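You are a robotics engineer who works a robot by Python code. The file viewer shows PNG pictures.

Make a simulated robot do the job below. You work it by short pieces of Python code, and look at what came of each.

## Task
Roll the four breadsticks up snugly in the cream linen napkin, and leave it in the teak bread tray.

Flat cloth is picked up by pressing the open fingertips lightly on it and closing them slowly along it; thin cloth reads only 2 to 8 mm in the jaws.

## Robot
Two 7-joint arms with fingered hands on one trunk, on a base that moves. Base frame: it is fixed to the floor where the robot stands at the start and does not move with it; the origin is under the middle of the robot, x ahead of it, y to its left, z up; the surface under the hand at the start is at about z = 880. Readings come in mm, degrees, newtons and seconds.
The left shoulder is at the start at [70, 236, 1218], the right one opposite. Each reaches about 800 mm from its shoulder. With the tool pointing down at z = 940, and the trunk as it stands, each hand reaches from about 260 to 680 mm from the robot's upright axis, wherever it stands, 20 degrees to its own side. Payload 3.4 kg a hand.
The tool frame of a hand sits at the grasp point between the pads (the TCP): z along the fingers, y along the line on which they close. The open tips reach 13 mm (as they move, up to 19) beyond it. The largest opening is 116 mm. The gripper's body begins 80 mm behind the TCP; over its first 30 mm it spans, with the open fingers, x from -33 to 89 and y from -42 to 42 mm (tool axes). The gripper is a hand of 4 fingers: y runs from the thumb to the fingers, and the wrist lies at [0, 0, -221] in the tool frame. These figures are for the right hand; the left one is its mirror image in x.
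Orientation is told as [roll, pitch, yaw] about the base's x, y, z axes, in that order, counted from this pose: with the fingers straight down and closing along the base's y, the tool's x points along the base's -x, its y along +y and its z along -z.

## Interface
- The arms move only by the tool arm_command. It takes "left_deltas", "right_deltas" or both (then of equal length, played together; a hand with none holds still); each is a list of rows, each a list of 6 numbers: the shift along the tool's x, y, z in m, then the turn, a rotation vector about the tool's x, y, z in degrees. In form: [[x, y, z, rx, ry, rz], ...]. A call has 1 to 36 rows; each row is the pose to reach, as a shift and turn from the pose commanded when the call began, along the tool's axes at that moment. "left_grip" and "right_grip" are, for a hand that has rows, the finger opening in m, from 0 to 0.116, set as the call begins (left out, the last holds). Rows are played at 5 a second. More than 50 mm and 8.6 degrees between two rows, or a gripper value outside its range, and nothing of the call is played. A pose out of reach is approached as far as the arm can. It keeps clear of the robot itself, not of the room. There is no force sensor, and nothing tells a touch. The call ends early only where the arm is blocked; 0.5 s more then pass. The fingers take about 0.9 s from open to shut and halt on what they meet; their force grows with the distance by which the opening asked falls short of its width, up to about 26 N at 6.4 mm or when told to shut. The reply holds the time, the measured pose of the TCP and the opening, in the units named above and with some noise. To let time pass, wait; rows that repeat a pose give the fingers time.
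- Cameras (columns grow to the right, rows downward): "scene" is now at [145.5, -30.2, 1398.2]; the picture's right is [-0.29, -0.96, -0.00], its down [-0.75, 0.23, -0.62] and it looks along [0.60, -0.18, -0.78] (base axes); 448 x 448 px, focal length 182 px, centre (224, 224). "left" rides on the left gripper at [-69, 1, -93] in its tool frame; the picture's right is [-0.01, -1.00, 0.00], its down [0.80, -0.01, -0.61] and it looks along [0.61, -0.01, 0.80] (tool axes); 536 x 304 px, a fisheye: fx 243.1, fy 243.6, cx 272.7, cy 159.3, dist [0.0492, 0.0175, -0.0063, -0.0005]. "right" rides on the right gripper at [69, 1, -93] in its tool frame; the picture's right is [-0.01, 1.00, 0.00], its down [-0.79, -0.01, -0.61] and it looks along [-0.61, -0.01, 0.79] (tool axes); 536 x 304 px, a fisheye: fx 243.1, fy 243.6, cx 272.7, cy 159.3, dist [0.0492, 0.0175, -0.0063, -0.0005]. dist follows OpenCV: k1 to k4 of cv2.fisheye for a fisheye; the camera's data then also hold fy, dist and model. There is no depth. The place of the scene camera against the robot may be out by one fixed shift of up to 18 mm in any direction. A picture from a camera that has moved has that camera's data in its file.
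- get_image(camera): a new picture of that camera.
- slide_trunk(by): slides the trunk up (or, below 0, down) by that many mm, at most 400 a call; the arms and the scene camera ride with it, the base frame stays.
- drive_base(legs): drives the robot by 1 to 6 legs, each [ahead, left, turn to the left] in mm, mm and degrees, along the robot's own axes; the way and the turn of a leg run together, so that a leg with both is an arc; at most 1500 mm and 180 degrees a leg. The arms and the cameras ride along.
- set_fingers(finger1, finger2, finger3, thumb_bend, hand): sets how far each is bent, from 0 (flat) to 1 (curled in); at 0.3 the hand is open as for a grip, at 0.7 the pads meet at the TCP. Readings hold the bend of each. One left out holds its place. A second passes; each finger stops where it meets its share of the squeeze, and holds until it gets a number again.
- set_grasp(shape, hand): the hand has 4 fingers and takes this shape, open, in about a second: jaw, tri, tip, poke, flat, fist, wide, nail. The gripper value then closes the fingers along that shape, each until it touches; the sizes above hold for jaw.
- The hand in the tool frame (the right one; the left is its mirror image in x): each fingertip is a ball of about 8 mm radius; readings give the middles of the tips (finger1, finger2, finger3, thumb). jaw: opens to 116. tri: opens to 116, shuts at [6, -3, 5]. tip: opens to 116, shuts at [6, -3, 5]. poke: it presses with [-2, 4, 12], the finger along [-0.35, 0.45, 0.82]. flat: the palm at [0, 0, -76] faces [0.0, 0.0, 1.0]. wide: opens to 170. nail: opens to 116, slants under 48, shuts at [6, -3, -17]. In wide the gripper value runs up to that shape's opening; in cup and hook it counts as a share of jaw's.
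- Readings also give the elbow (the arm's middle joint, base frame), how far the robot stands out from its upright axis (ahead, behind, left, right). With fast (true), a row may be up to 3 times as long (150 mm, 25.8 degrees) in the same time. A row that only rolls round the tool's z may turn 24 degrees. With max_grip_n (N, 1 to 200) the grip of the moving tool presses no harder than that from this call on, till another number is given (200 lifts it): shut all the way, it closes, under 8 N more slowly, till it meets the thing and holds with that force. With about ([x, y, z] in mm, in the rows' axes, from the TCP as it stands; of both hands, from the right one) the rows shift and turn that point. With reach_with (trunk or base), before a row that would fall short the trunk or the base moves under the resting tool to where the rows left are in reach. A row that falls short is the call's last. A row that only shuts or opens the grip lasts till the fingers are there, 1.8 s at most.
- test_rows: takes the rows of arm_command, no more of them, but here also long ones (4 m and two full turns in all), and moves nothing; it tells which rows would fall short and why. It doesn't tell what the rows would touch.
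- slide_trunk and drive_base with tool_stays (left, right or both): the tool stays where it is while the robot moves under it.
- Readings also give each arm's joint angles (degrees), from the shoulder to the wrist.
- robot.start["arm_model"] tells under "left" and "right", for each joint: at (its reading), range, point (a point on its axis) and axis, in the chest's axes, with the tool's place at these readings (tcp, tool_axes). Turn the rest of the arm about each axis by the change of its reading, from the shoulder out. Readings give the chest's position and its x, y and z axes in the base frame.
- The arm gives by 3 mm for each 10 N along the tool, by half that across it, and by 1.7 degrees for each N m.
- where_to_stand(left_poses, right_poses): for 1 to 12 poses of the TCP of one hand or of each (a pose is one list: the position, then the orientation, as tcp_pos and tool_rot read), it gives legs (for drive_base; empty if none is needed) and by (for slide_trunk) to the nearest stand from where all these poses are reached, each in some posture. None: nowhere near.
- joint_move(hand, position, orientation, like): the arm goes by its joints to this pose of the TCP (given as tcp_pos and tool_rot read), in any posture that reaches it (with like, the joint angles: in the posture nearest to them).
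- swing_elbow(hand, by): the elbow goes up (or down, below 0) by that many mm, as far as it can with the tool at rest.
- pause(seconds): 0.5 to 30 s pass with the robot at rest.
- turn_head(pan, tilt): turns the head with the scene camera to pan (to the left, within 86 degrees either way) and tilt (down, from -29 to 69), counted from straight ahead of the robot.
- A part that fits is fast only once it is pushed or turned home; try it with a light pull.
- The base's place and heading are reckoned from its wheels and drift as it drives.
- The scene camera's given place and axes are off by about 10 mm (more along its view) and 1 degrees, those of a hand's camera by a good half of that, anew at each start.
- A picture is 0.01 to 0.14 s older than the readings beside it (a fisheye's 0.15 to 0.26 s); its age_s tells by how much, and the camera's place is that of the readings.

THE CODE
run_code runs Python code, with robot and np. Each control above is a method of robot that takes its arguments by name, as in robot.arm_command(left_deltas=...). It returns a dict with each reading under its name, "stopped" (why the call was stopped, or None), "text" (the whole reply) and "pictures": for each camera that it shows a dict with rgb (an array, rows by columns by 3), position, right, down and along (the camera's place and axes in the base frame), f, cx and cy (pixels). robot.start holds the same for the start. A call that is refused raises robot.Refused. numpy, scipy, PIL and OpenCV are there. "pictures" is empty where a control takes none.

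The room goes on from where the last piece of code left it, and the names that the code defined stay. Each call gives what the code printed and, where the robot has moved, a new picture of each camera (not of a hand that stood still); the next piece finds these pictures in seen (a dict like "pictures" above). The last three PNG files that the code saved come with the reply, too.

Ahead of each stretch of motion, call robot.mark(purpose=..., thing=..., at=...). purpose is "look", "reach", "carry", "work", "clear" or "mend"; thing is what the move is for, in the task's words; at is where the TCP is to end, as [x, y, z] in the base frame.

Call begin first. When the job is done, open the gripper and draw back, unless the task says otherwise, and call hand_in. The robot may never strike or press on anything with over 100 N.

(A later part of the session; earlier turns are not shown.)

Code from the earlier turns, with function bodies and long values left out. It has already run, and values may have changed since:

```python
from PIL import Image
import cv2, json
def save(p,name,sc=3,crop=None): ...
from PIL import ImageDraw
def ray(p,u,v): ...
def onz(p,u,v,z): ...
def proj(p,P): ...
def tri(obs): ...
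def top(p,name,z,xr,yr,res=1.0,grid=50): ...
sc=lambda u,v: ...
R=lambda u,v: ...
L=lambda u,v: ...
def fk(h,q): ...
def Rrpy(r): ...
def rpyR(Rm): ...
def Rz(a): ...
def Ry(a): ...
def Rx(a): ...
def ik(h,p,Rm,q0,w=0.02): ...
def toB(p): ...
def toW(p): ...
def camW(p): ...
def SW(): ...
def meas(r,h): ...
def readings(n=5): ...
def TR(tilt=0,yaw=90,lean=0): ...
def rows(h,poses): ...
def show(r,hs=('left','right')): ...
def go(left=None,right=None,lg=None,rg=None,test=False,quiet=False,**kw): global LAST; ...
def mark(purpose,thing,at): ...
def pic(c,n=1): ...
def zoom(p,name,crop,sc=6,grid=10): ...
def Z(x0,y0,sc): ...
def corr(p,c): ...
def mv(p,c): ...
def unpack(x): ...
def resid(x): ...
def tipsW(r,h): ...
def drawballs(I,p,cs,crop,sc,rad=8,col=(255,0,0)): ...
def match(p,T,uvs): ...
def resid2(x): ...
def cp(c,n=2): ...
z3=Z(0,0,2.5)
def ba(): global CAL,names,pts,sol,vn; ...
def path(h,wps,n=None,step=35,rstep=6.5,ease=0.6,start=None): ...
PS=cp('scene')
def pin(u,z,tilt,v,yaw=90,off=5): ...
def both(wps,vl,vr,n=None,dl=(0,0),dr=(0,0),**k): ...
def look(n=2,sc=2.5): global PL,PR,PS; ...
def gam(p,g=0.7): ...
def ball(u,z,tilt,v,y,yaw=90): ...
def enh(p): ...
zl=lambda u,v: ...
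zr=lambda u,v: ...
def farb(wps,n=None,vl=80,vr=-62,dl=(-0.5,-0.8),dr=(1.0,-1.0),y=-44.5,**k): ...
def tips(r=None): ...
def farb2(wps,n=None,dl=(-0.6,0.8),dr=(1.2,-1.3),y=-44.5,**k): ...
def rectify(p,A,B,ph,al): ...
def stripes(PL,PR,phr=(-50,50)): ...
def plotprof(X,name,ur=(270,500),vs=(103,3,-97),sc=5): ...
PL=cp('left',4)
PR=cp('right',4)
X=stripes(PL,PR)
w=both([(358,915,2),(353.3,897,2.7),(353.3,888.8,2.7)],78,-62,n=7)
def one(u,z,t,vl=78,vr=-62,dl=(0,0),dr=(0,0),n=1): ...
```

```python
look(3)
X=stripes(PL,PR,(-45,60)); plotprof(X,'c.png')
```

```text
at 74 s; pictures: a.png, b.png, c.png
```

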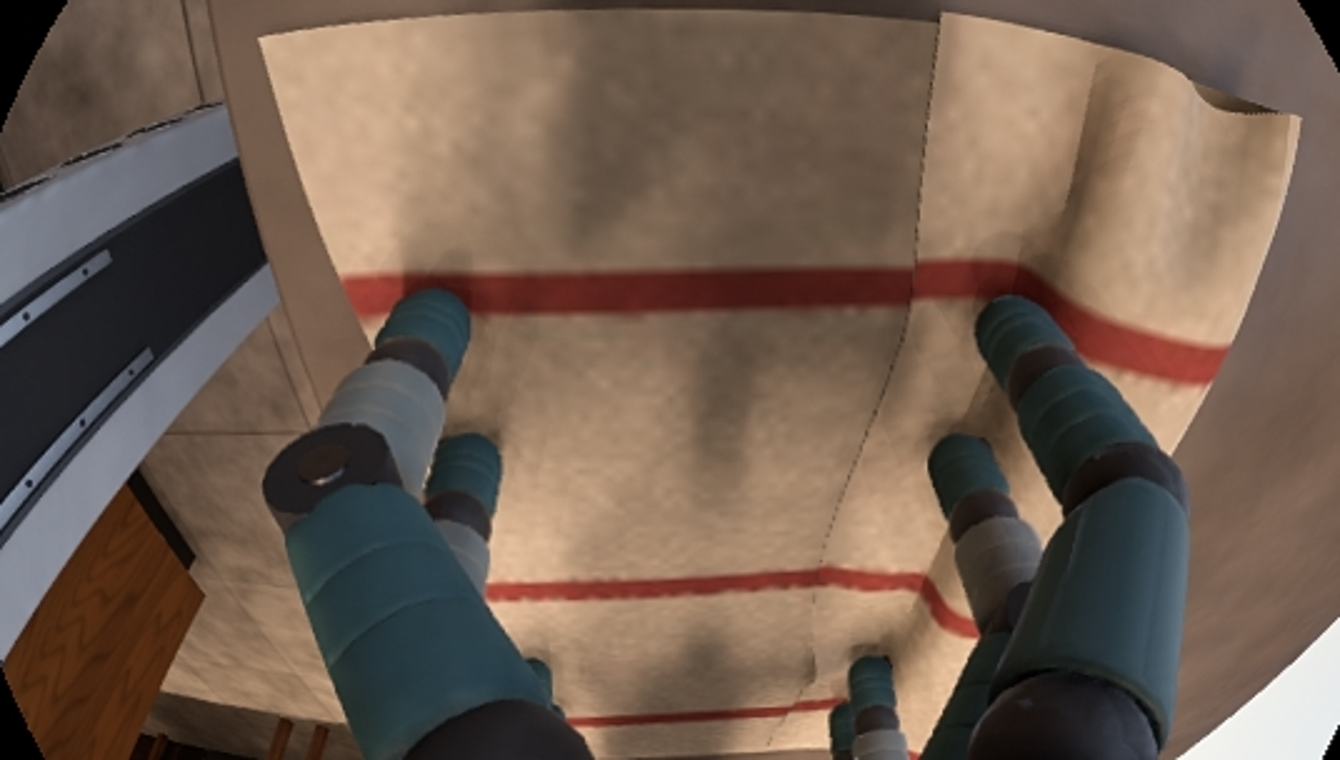

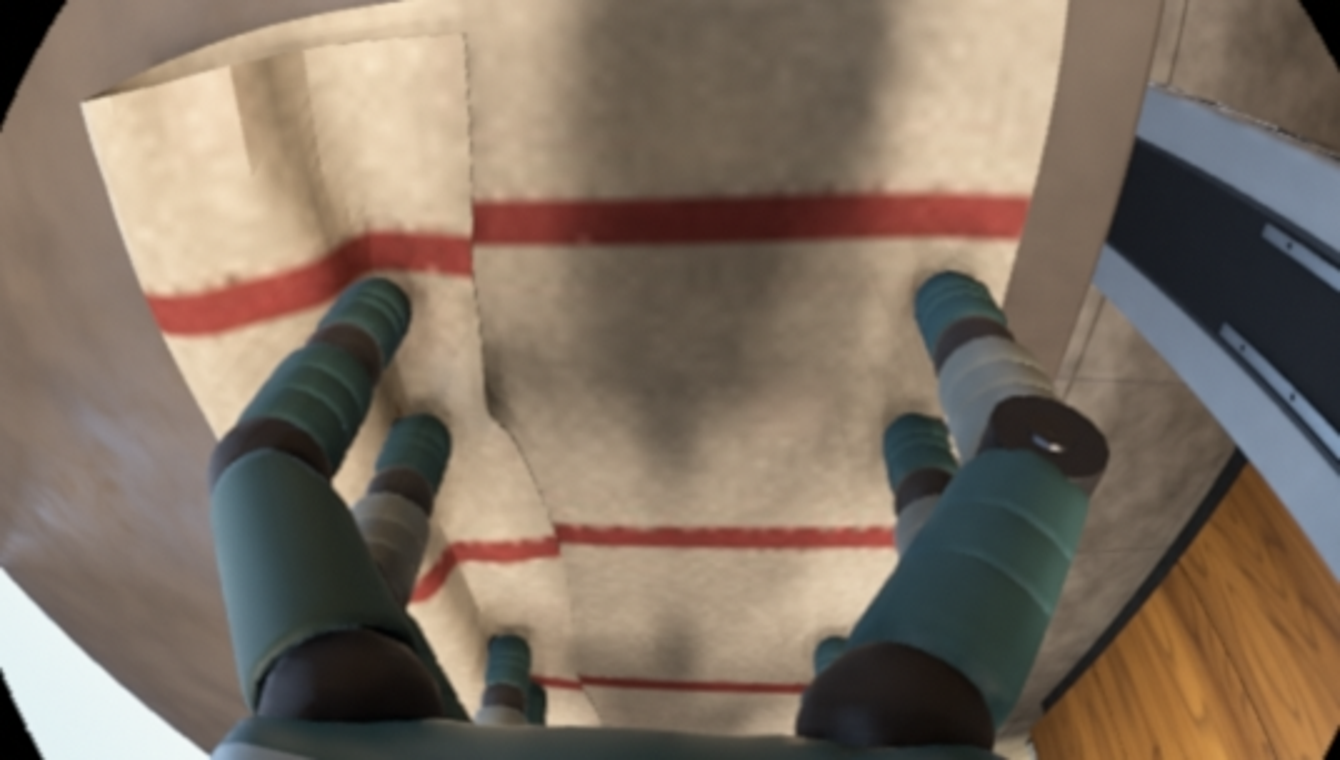

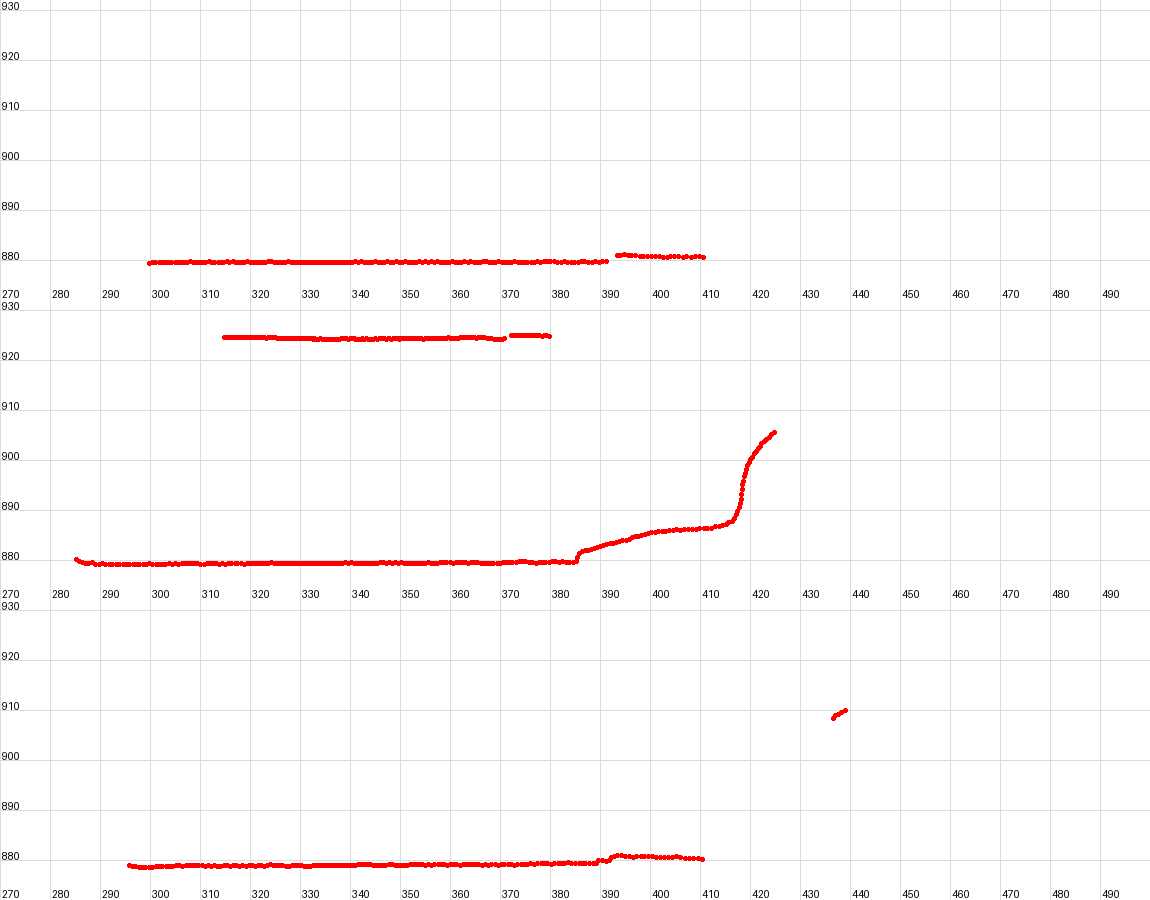

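```python
top(PL,'a.png',880,(260,420),(-160,180),0.3,grid=10)
mark("reach","cream linen napkin",(304,-72,893))
r=go(**both([(351,892,2.5),(345,903,1)],78,-62,n=3,ease=0.2),quiet=True)
a=path('left',[pin(320,905,0,82),pin(302,895,0,85)],n=5); b=path('right',[pin(322,905,0,-67),pin(305,895,0,-72)],n=5)
r=go(left=a+a[-1:],right=b+b[-1:],lg=22,rg=22,max_grip_n=26); tips()
look(2)
top(PL,'c.png',880,(260,420),(-160,180),0.3,grid=10)
```

```text
left W [298.3  85.7 900.4] err [-3.7  0.7  0.4] rot err [0.  0.  0.1] gap 21.1 q [99.6, 33.1, -118.6, 132.2, -100.1, 67.4, 99.5]
right W [306.  -71.5 901.6] err [1.  0.5 1.6] rot err [ 0.1 -0.2 -0.1] gap 21.7 q [55.6, 35.9, -79.1, 129.8, 61.8, -99.3, -91.4]
stopped None clock 76.8 chest z 1217.4
left [[279.1, 104.7, 896.4], [280.7, 66.9, 896.9], [316.7, 67.2, 896.0], [316.2, 104.8, 895.3]]
right [[290.2, -90.2, 898.1], [290.2, -52.9, 898.3], [320.4, -52.8, 898.5], [321.9, -90.7, 898.4]]
at 77 s; pictures: scene, right, left, a.png, b.png, c.png
```

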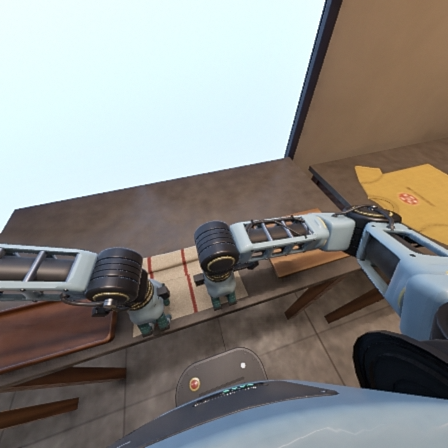

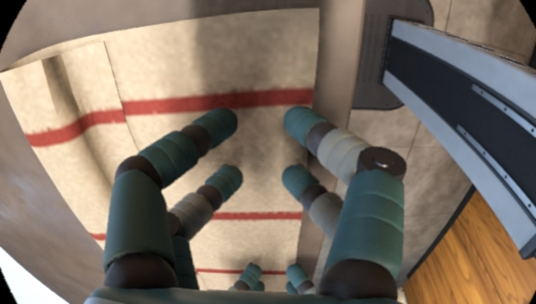

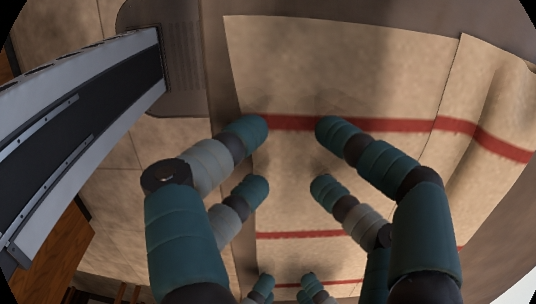

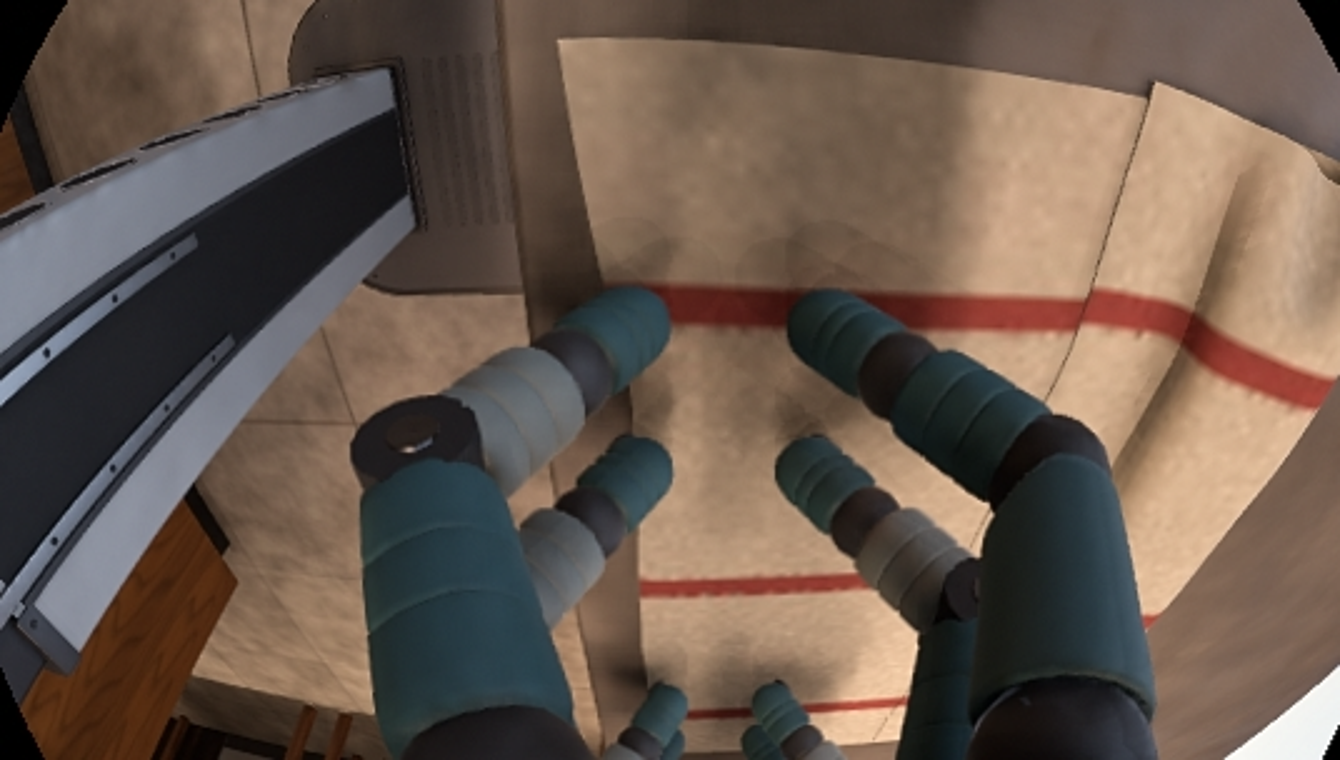

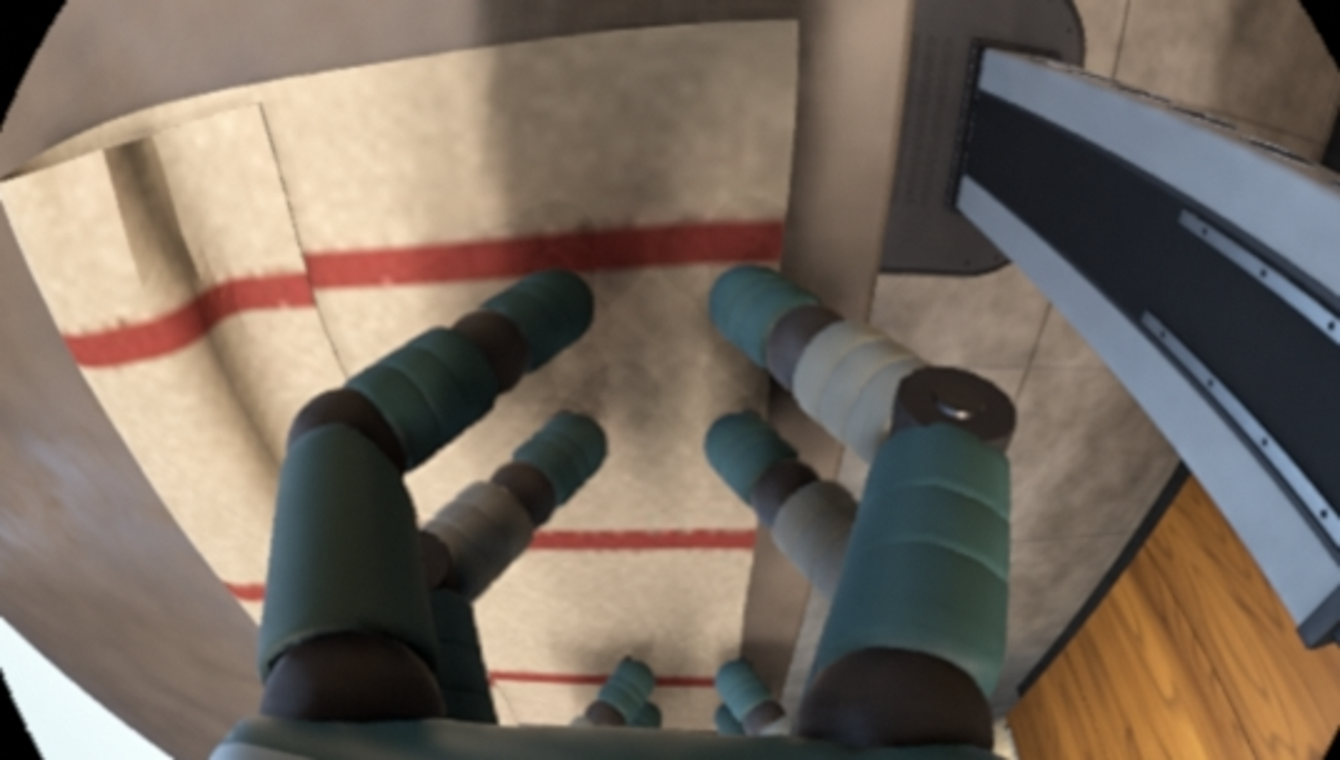

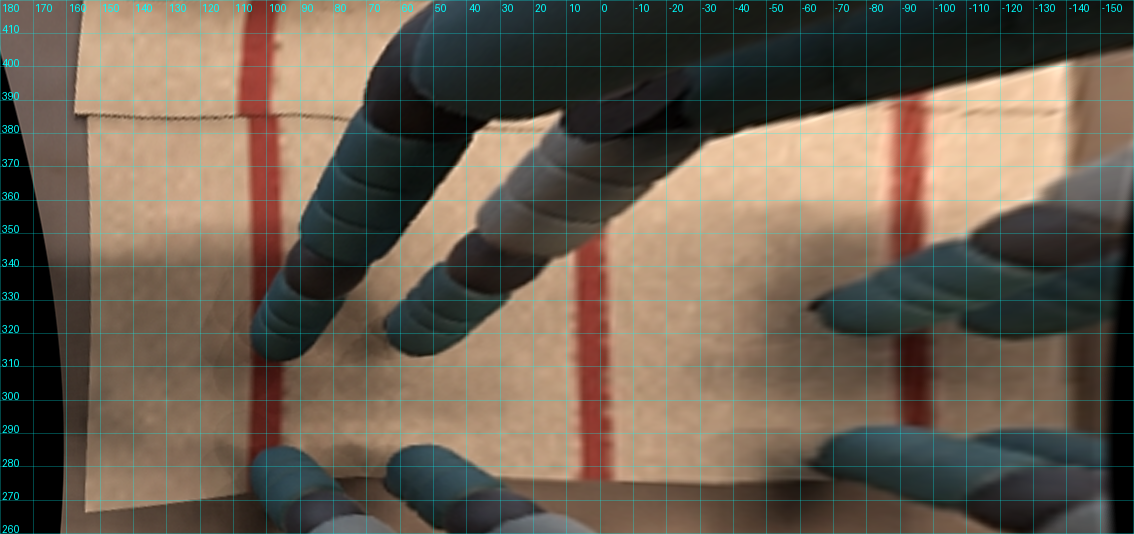

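```python
e1=onz(PR,*z3(783,243),880); e2=onz(PR,*z3(767,410),880); print(e1,e2)
ur=max(e1[0],e2[0])+3.5+19-0.5
ul=302.3
print(ur)
r=go(left=path('left',[pin(ul,886.6,0,85)],n=3),right=path('right',[pin(ur,891,0,-72),pin(ur,886.8,0,-72)],n=3)); tips()
```

```text
[276.43778129 -97.77765441 880.        ] [277.26046547 -52.2411843  880.        ]
299.26046546813313
left W [299.7  85.3 893.7] err [-2.6  0.3  2.1] rot err [0.  0.  0.1] gap 22.0 q [98.8, 32.7, -119.2, 131.6, -101.1, 67.0, 99.7]
right W [298.6 -70.7 894.4] err [-0.7  1.3  2.6] rot err [ 0.2 -0.2 -0.1] gap 22.1 q [54.7, 36.0, -80.2, 130.2, 60.4, -98.6, -90.9]
stopped None clock 77.9 chest z 1217.4
left [[279.8, 104.2, 888.3], [281.2, 66.8, 888.9], [319.3, 67.2, 889.1], [318.8, 104.5, 888.5]]
right [[281.3, -89.5, 891.0], [279.2, -52.1, 890.2], [316.4, -51.3, 889.8], [317.1, -89.7, 889.3]]
at 78 s; pictures: scene, right, left
```

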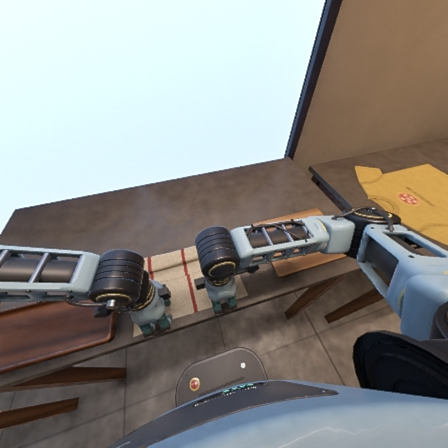

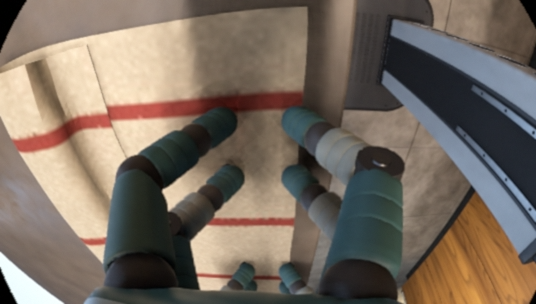

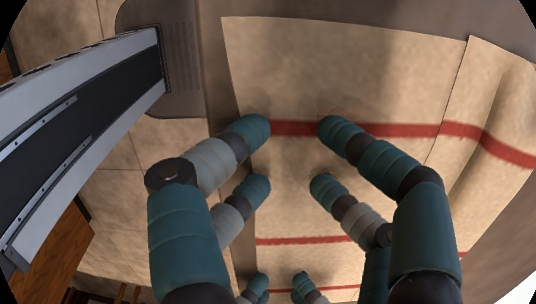

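```python
mark("work","cream linen napkin",(ur+9,-72,893))
sh=[1.5,4,6.5,8.5,9]
r=go(left=[pin(ul+d,886.8,0,85) for d in sh],right=[pin(ur+d,887.2,0,-72) for d in sh],lg=0,rg=0,max_grip_n=7.5); tips()
look(2)
```

```text
left W [310.5  85.4 894.4] err [-0.8  0.4  2.6] rot err [-0.2  0.   0. ] gap 0.3 q [98.8, 33.0, -118.7, 129.9, -100.1, 66.8, 97.4]
right W [308.6 -70.8 894.2] err [0.3 1.2 2. ] rot err [ 0.3 -0.4 -0. ] gap 0.0 q [55.3, 35.9, -79.5, 128.6, 61.0, -98.2, -92.4]
stopped None clock 79.6 chest z 1217.3
left [[300.1, 103.7, 888.7], [301.8, 66.1, 889.5], [318.4, 66.4, 888.3], [316.9, 103.9, 888.4]]
right [[299.5, -89.3, 889.5], [298.2, -51.4, 889.5], [314.6, -51.5, 888.0], [314.9, -90.2, 887.9]]
at 80 s; pictures: scene, right, left, a.png, b.png, c.png
```

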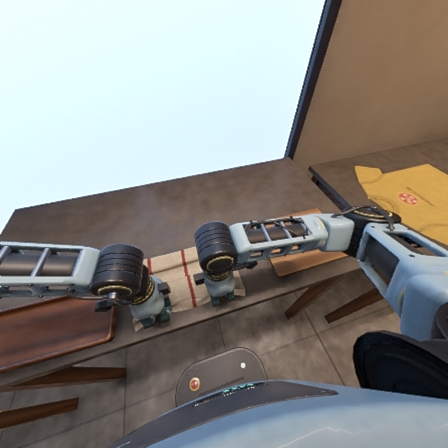

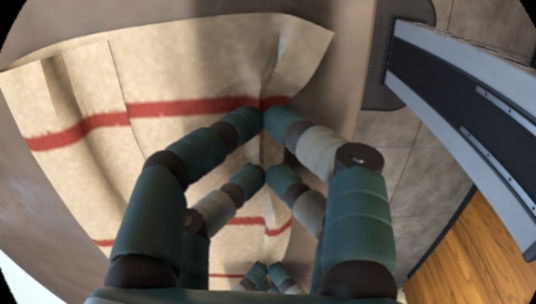

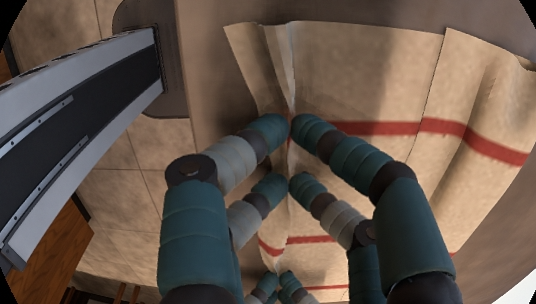

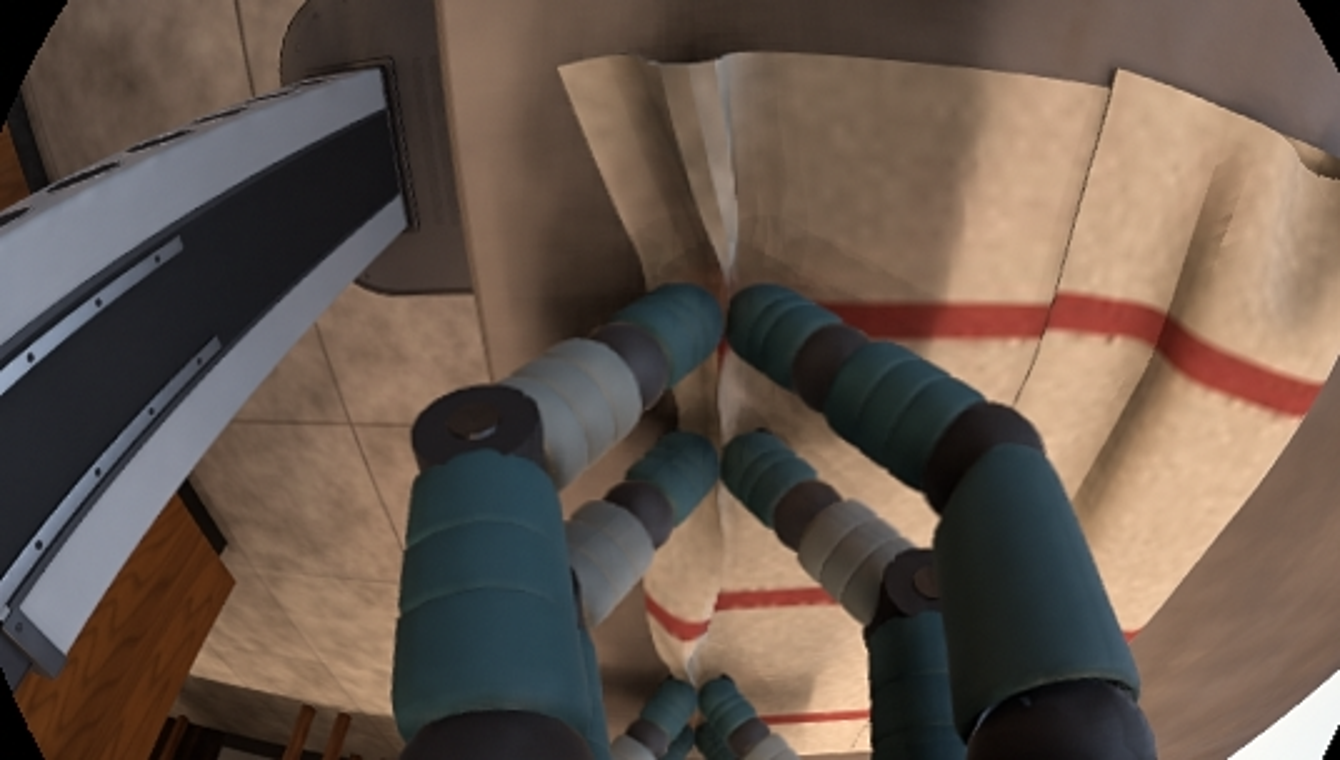

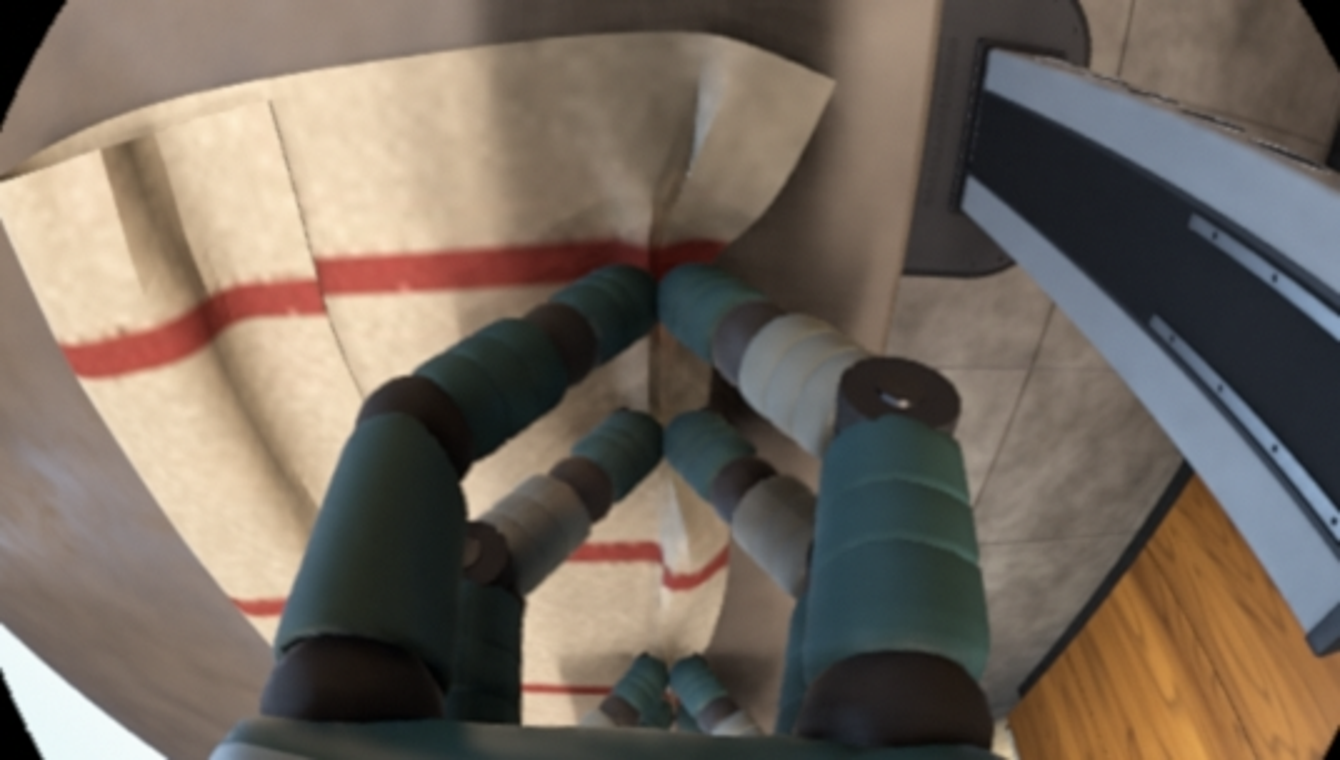

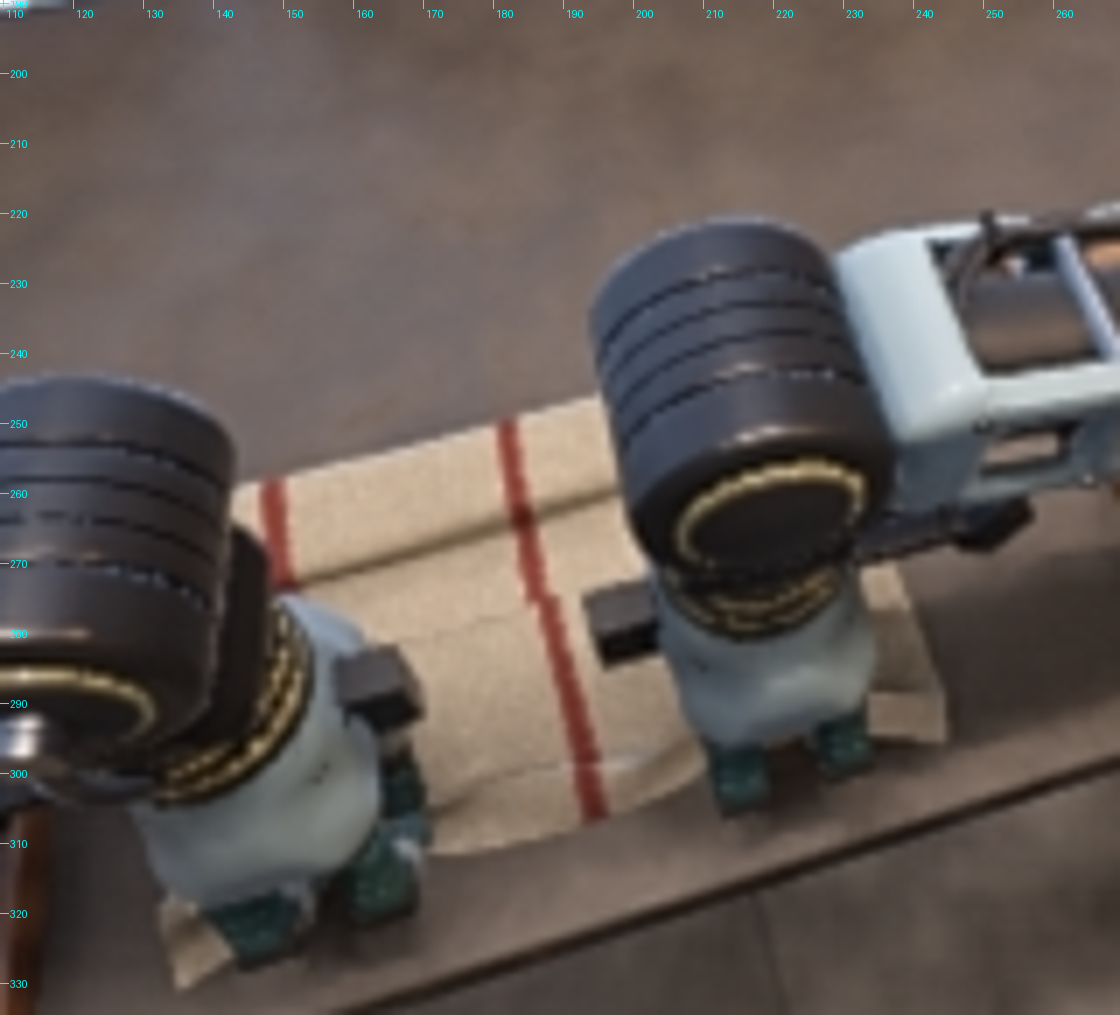

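```python
mark("work","cream linen napkin",(490,-72,905))
w=both([(313,900,-1),(320,915,-3)],84.5,-71.5,n=4,dl=(2,0),dr=(-2,0),ease=0.3)
w['left'].append(w['left'][-1]); w['right'].append(w['right'][-1])
r=go(**w); tips(); look(2)
```

```text
left W [320.9  85.1 918.5] err [-1.3  0.6 -1.5] rot err [-0.1  0.2 -0.1] gap 0.3 q [100.7, 34.6, -115.0, 127.2, -91.1, 69.5, 90.6]
right W [318.9 -71.6 919.8] err [ 0.6 -0.1 -0.2] rot err [ 0.  -0.  -0.2] gap 0.0 q [57.9, 34.6, -75.4, 126.1, 68.8, -101.4, -94.0]
stopped None clock 82.1 chest z 1216.6
left [[310.3, 103.4, 913.5], [312.4, 66.0, 913.3], [328.4, 66.1, 911.9], [327.0, 103.6, 912.2]]
right [[309.5, -90.1, 915.8], [309.7, -53.0, 915.3], [324.4, -52.7, 914.2], [323.4, -91.0, 914.8]]
at 83 s; pictures: scene, right, left, a.png, b.png, c.png
```

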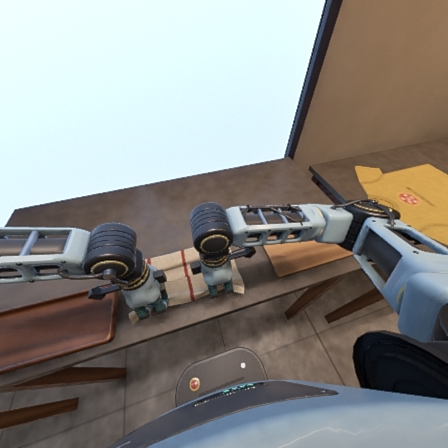

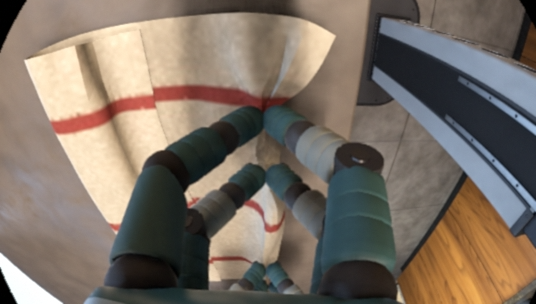

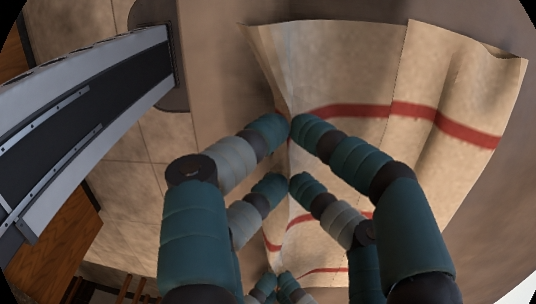

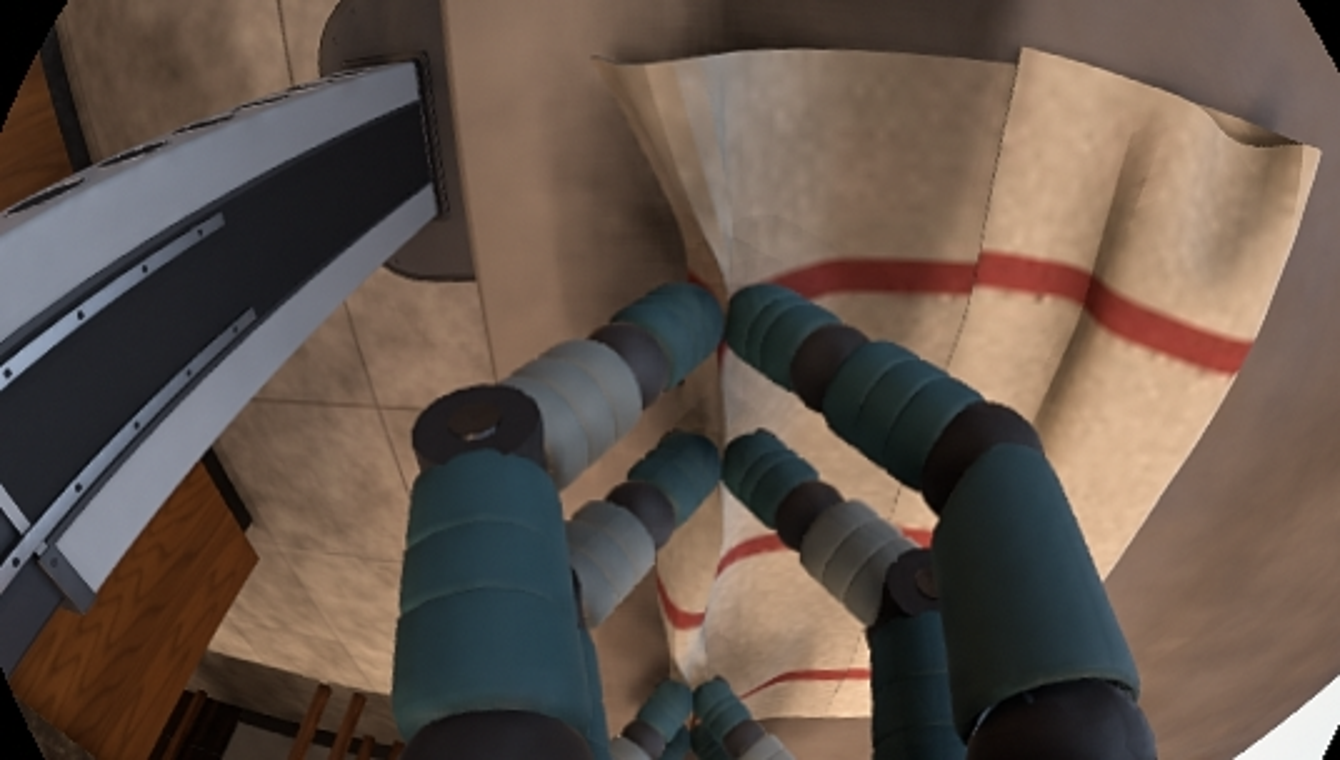

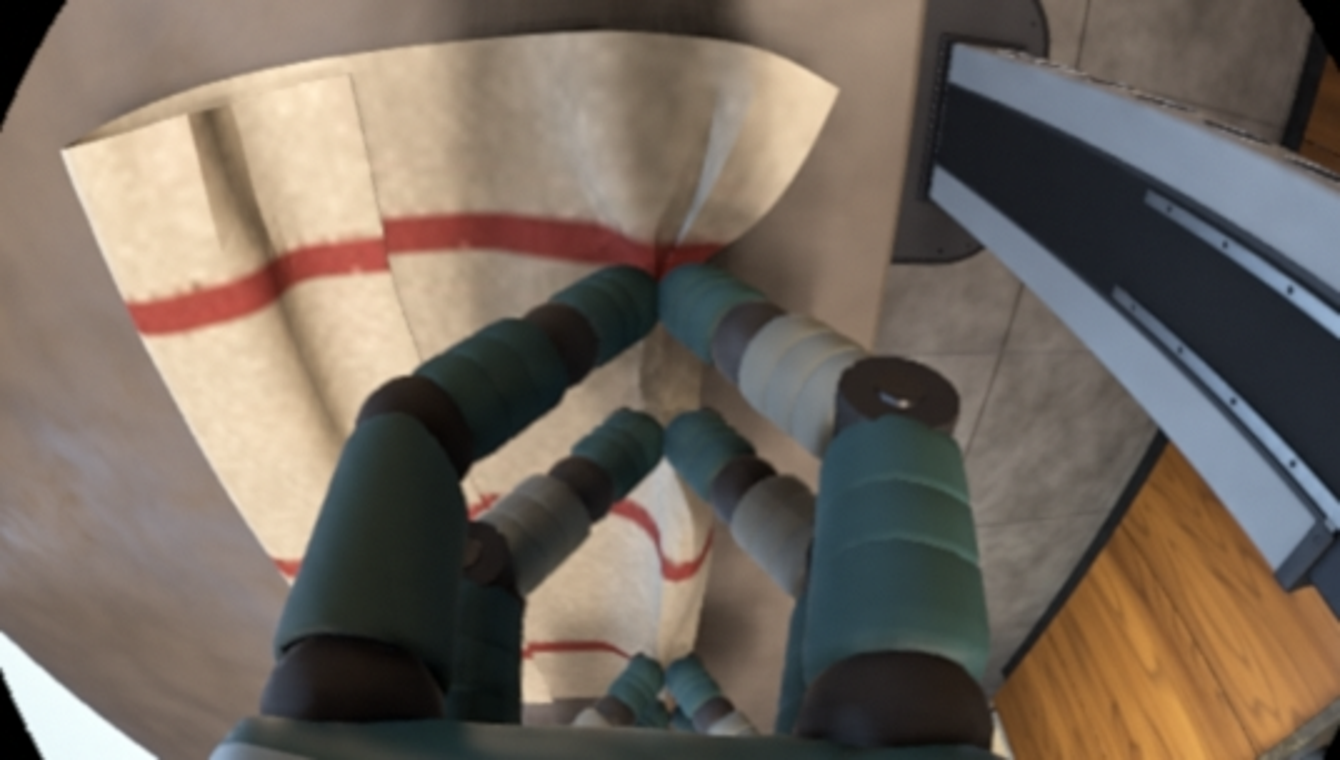

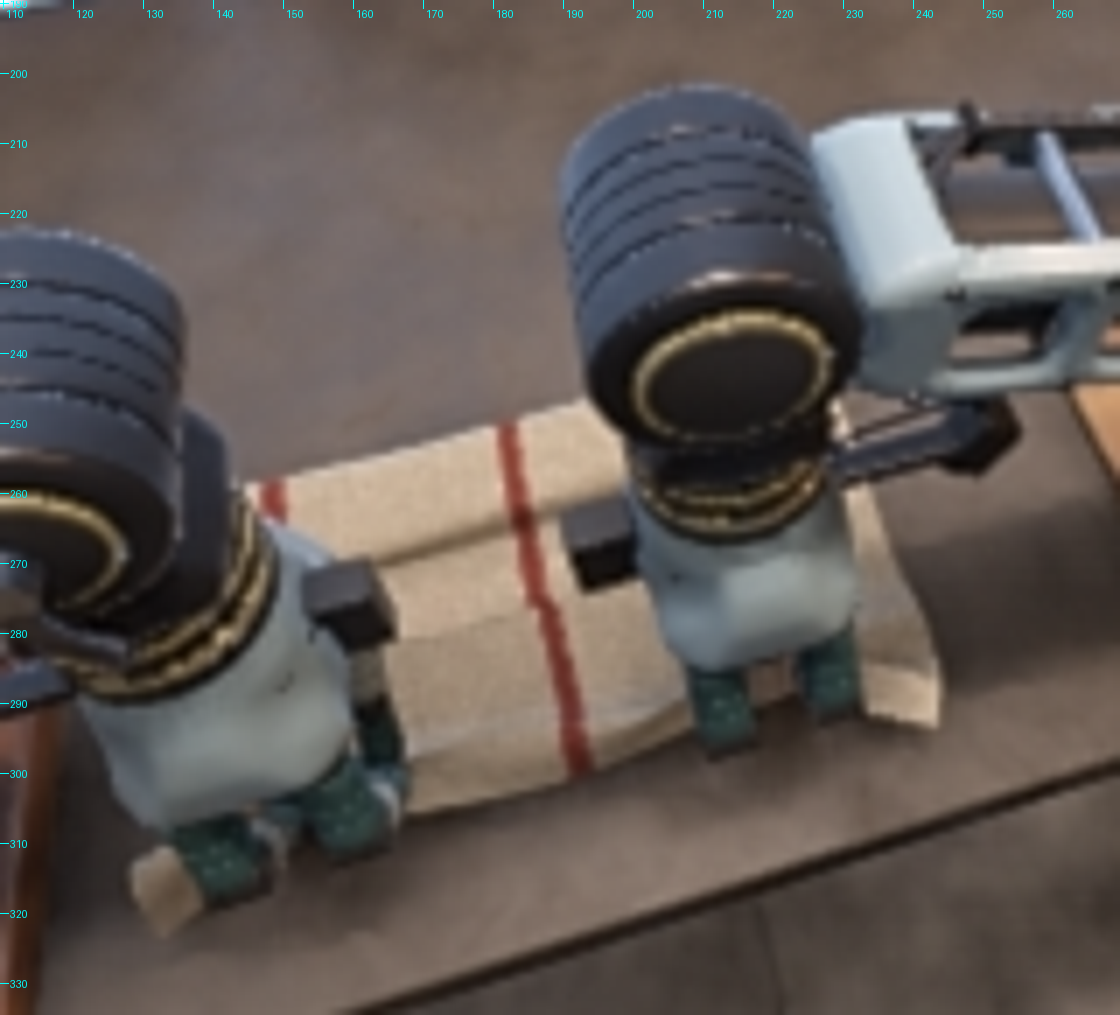

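```python
w=both([(346,947,-6),(385,970,-10),(422,974,-13),(458,961,-17),(480,939,-20)],84,-71,n=14,dl=(1.5,1),dr=(-1,0),ease=0.4)
w['left'].append(w['left'][-1]); w['right'].append(w['right'][-1])
r=go(**w); tips(); look(2)
```

```text
left W [481.9  83.8 944.2] err [-1.4 -0.2 -0.5] rot err [ 0.1 -0.  -0.1] gap 0.3 q [92.3, 17.3, -106.7, 68.3, -66.8, 89.2, 47.9]
right W [482.6 -71.7 943.4] err [ 1.9 -0.7 -0.3] rot err [-0.1 -0.   0. ] gap 0.0 q [75.5, 15.4, -79.0, 66.1, 89.5, -103.5, -129.2]
stopped None clock 89.3 chest z 1219.5
left [[470.5, 103.0, 942.5], [472.2, 64.8, 941.6], [486.4, 64.9, 936.9], [485.3, 103.0, 936.9]]
right [[472.5, -90.2, 942.3], [472.4, -53.1, 941.7], [486.1, -52.8, 936.4], [485.5, -91.1, 937.3]]
at 91 s; pictures: scene, right, left, a.png, b.png, c.png
```

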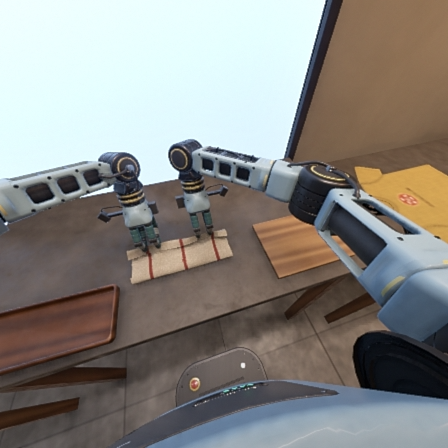

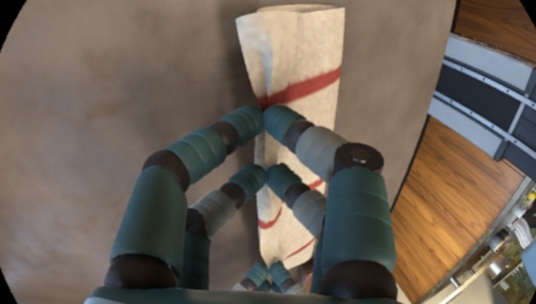

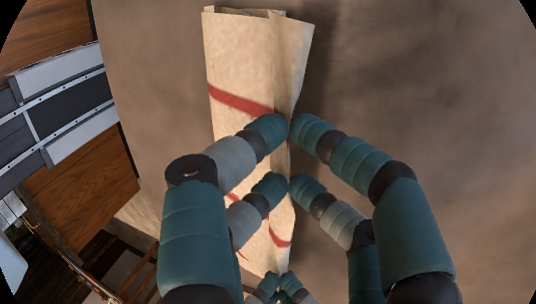

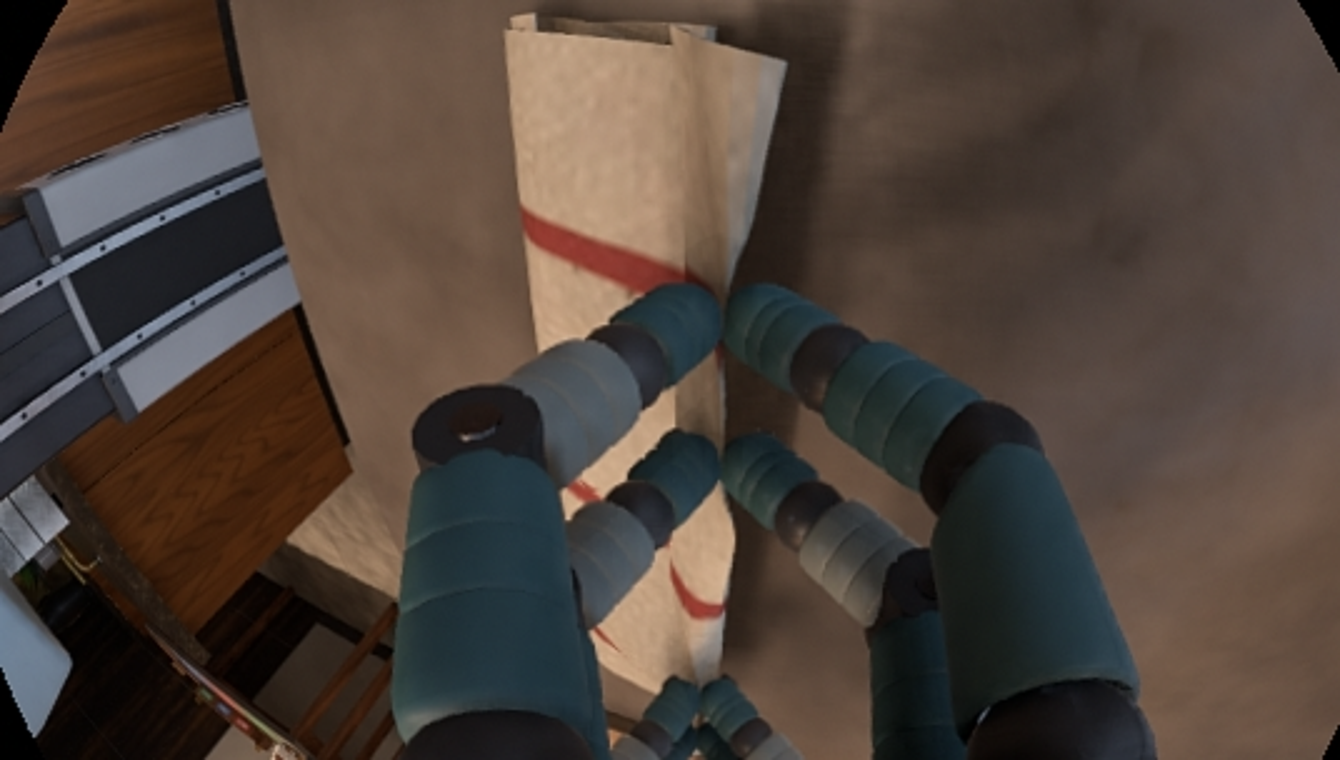

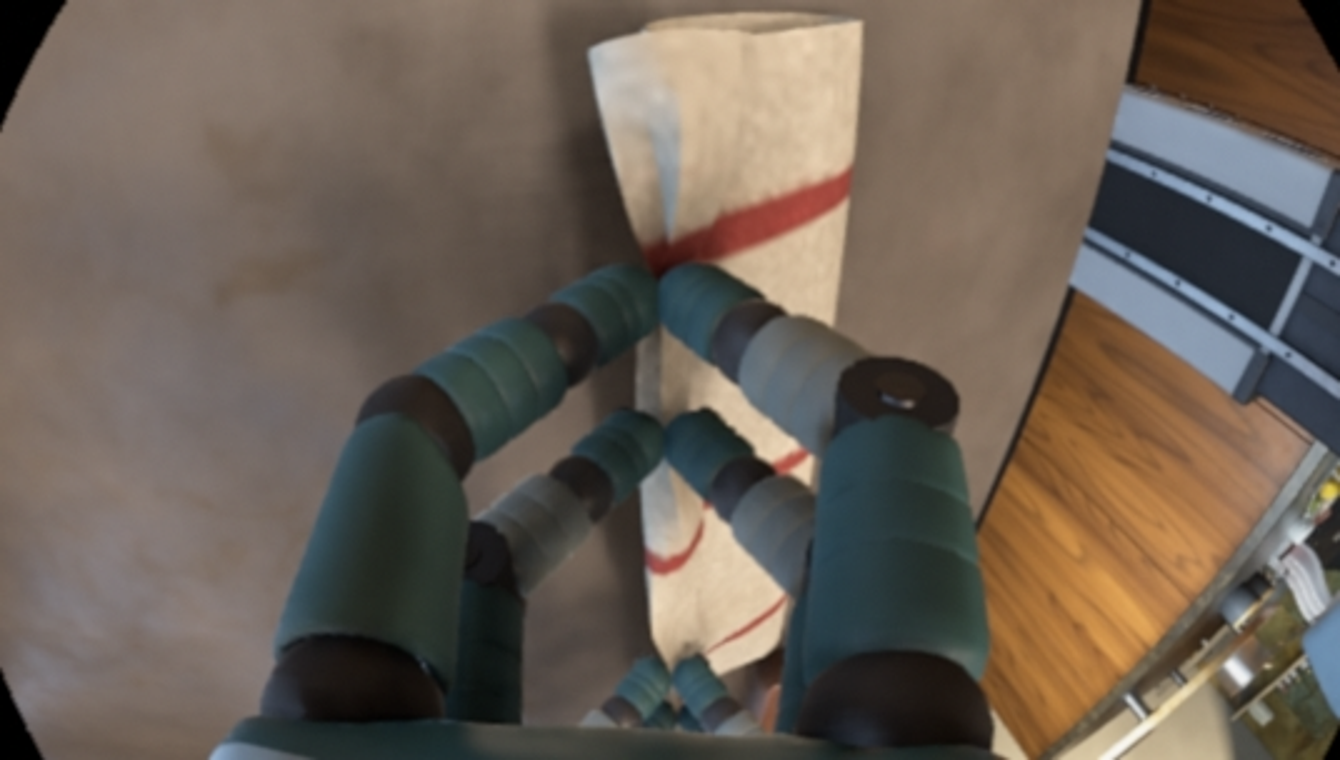

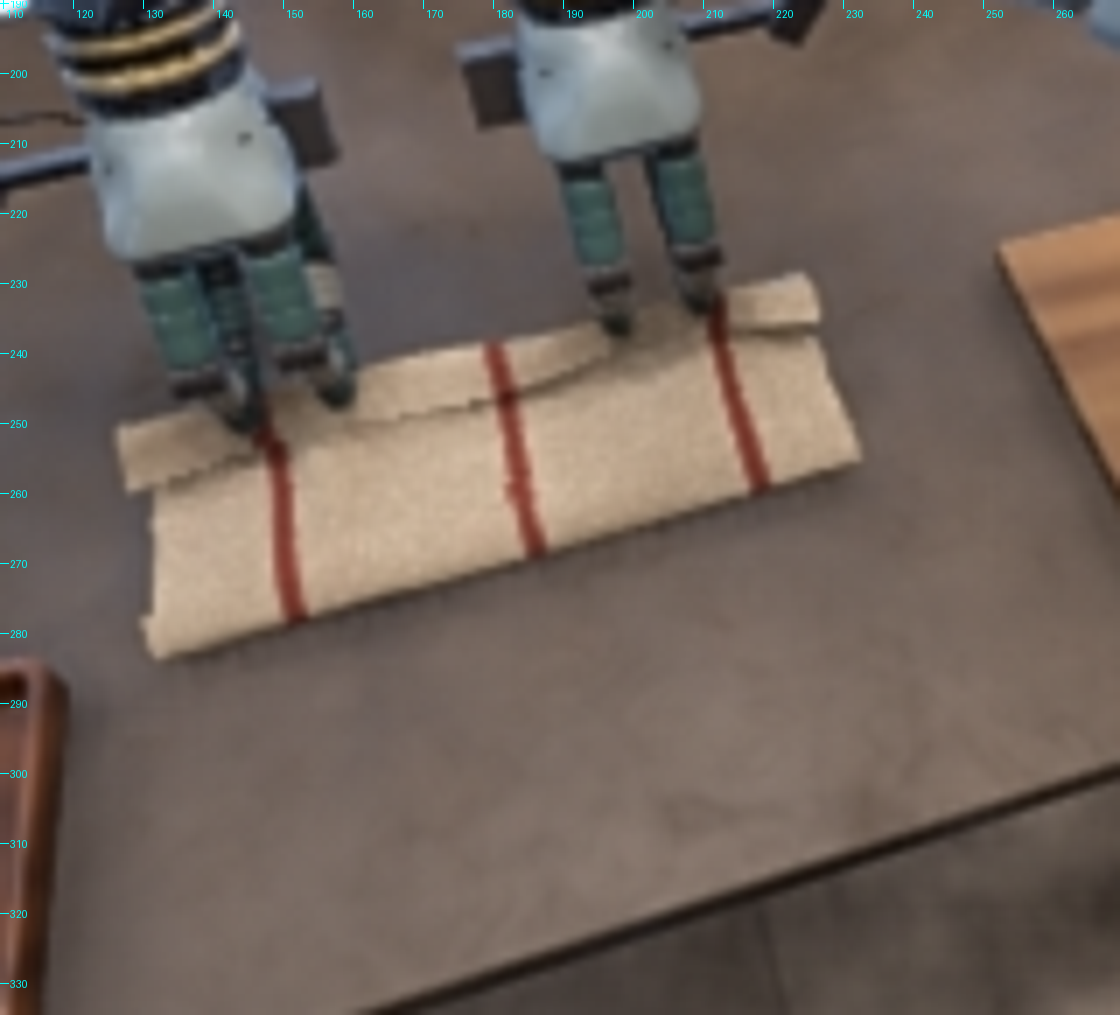

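```python
PL=cp('left',3); PR=cp('right',3)
X=stripes(PL,PR,(-60,20)); X=X[X[:,0]>380]
import types
plotprof(X,'a.png',ur=(380,530),sc=6)
top(enh(PL),'b.png',885,(380,520),(-160,180),0.3,grid=10)
top(enh(PR),'c.png',885,(380,520),(-160,180),0.3,grid=10)
print(PL['position'],PR['position'])
for uv in [(155,658),(298,622),(537,556),(760,490),(860,460)]: print(onz(PS,uv[0]/7+110-.5,uv[1]/7+190-.5,884).round(1))
```

```text
[ 503.03229576  159.39363088 1038.17289905] [ 507.85960905 -147.80633988 1041.63913323]
[401.9 158.2 884. ]
[399.9 102.  884. ]
[399.1   3.1 884. ]
[400.3 -95.8 884. ]
[ 401.  -142.5  884. ]
at 94 s; pictures: a.png, b.png, c.png
```

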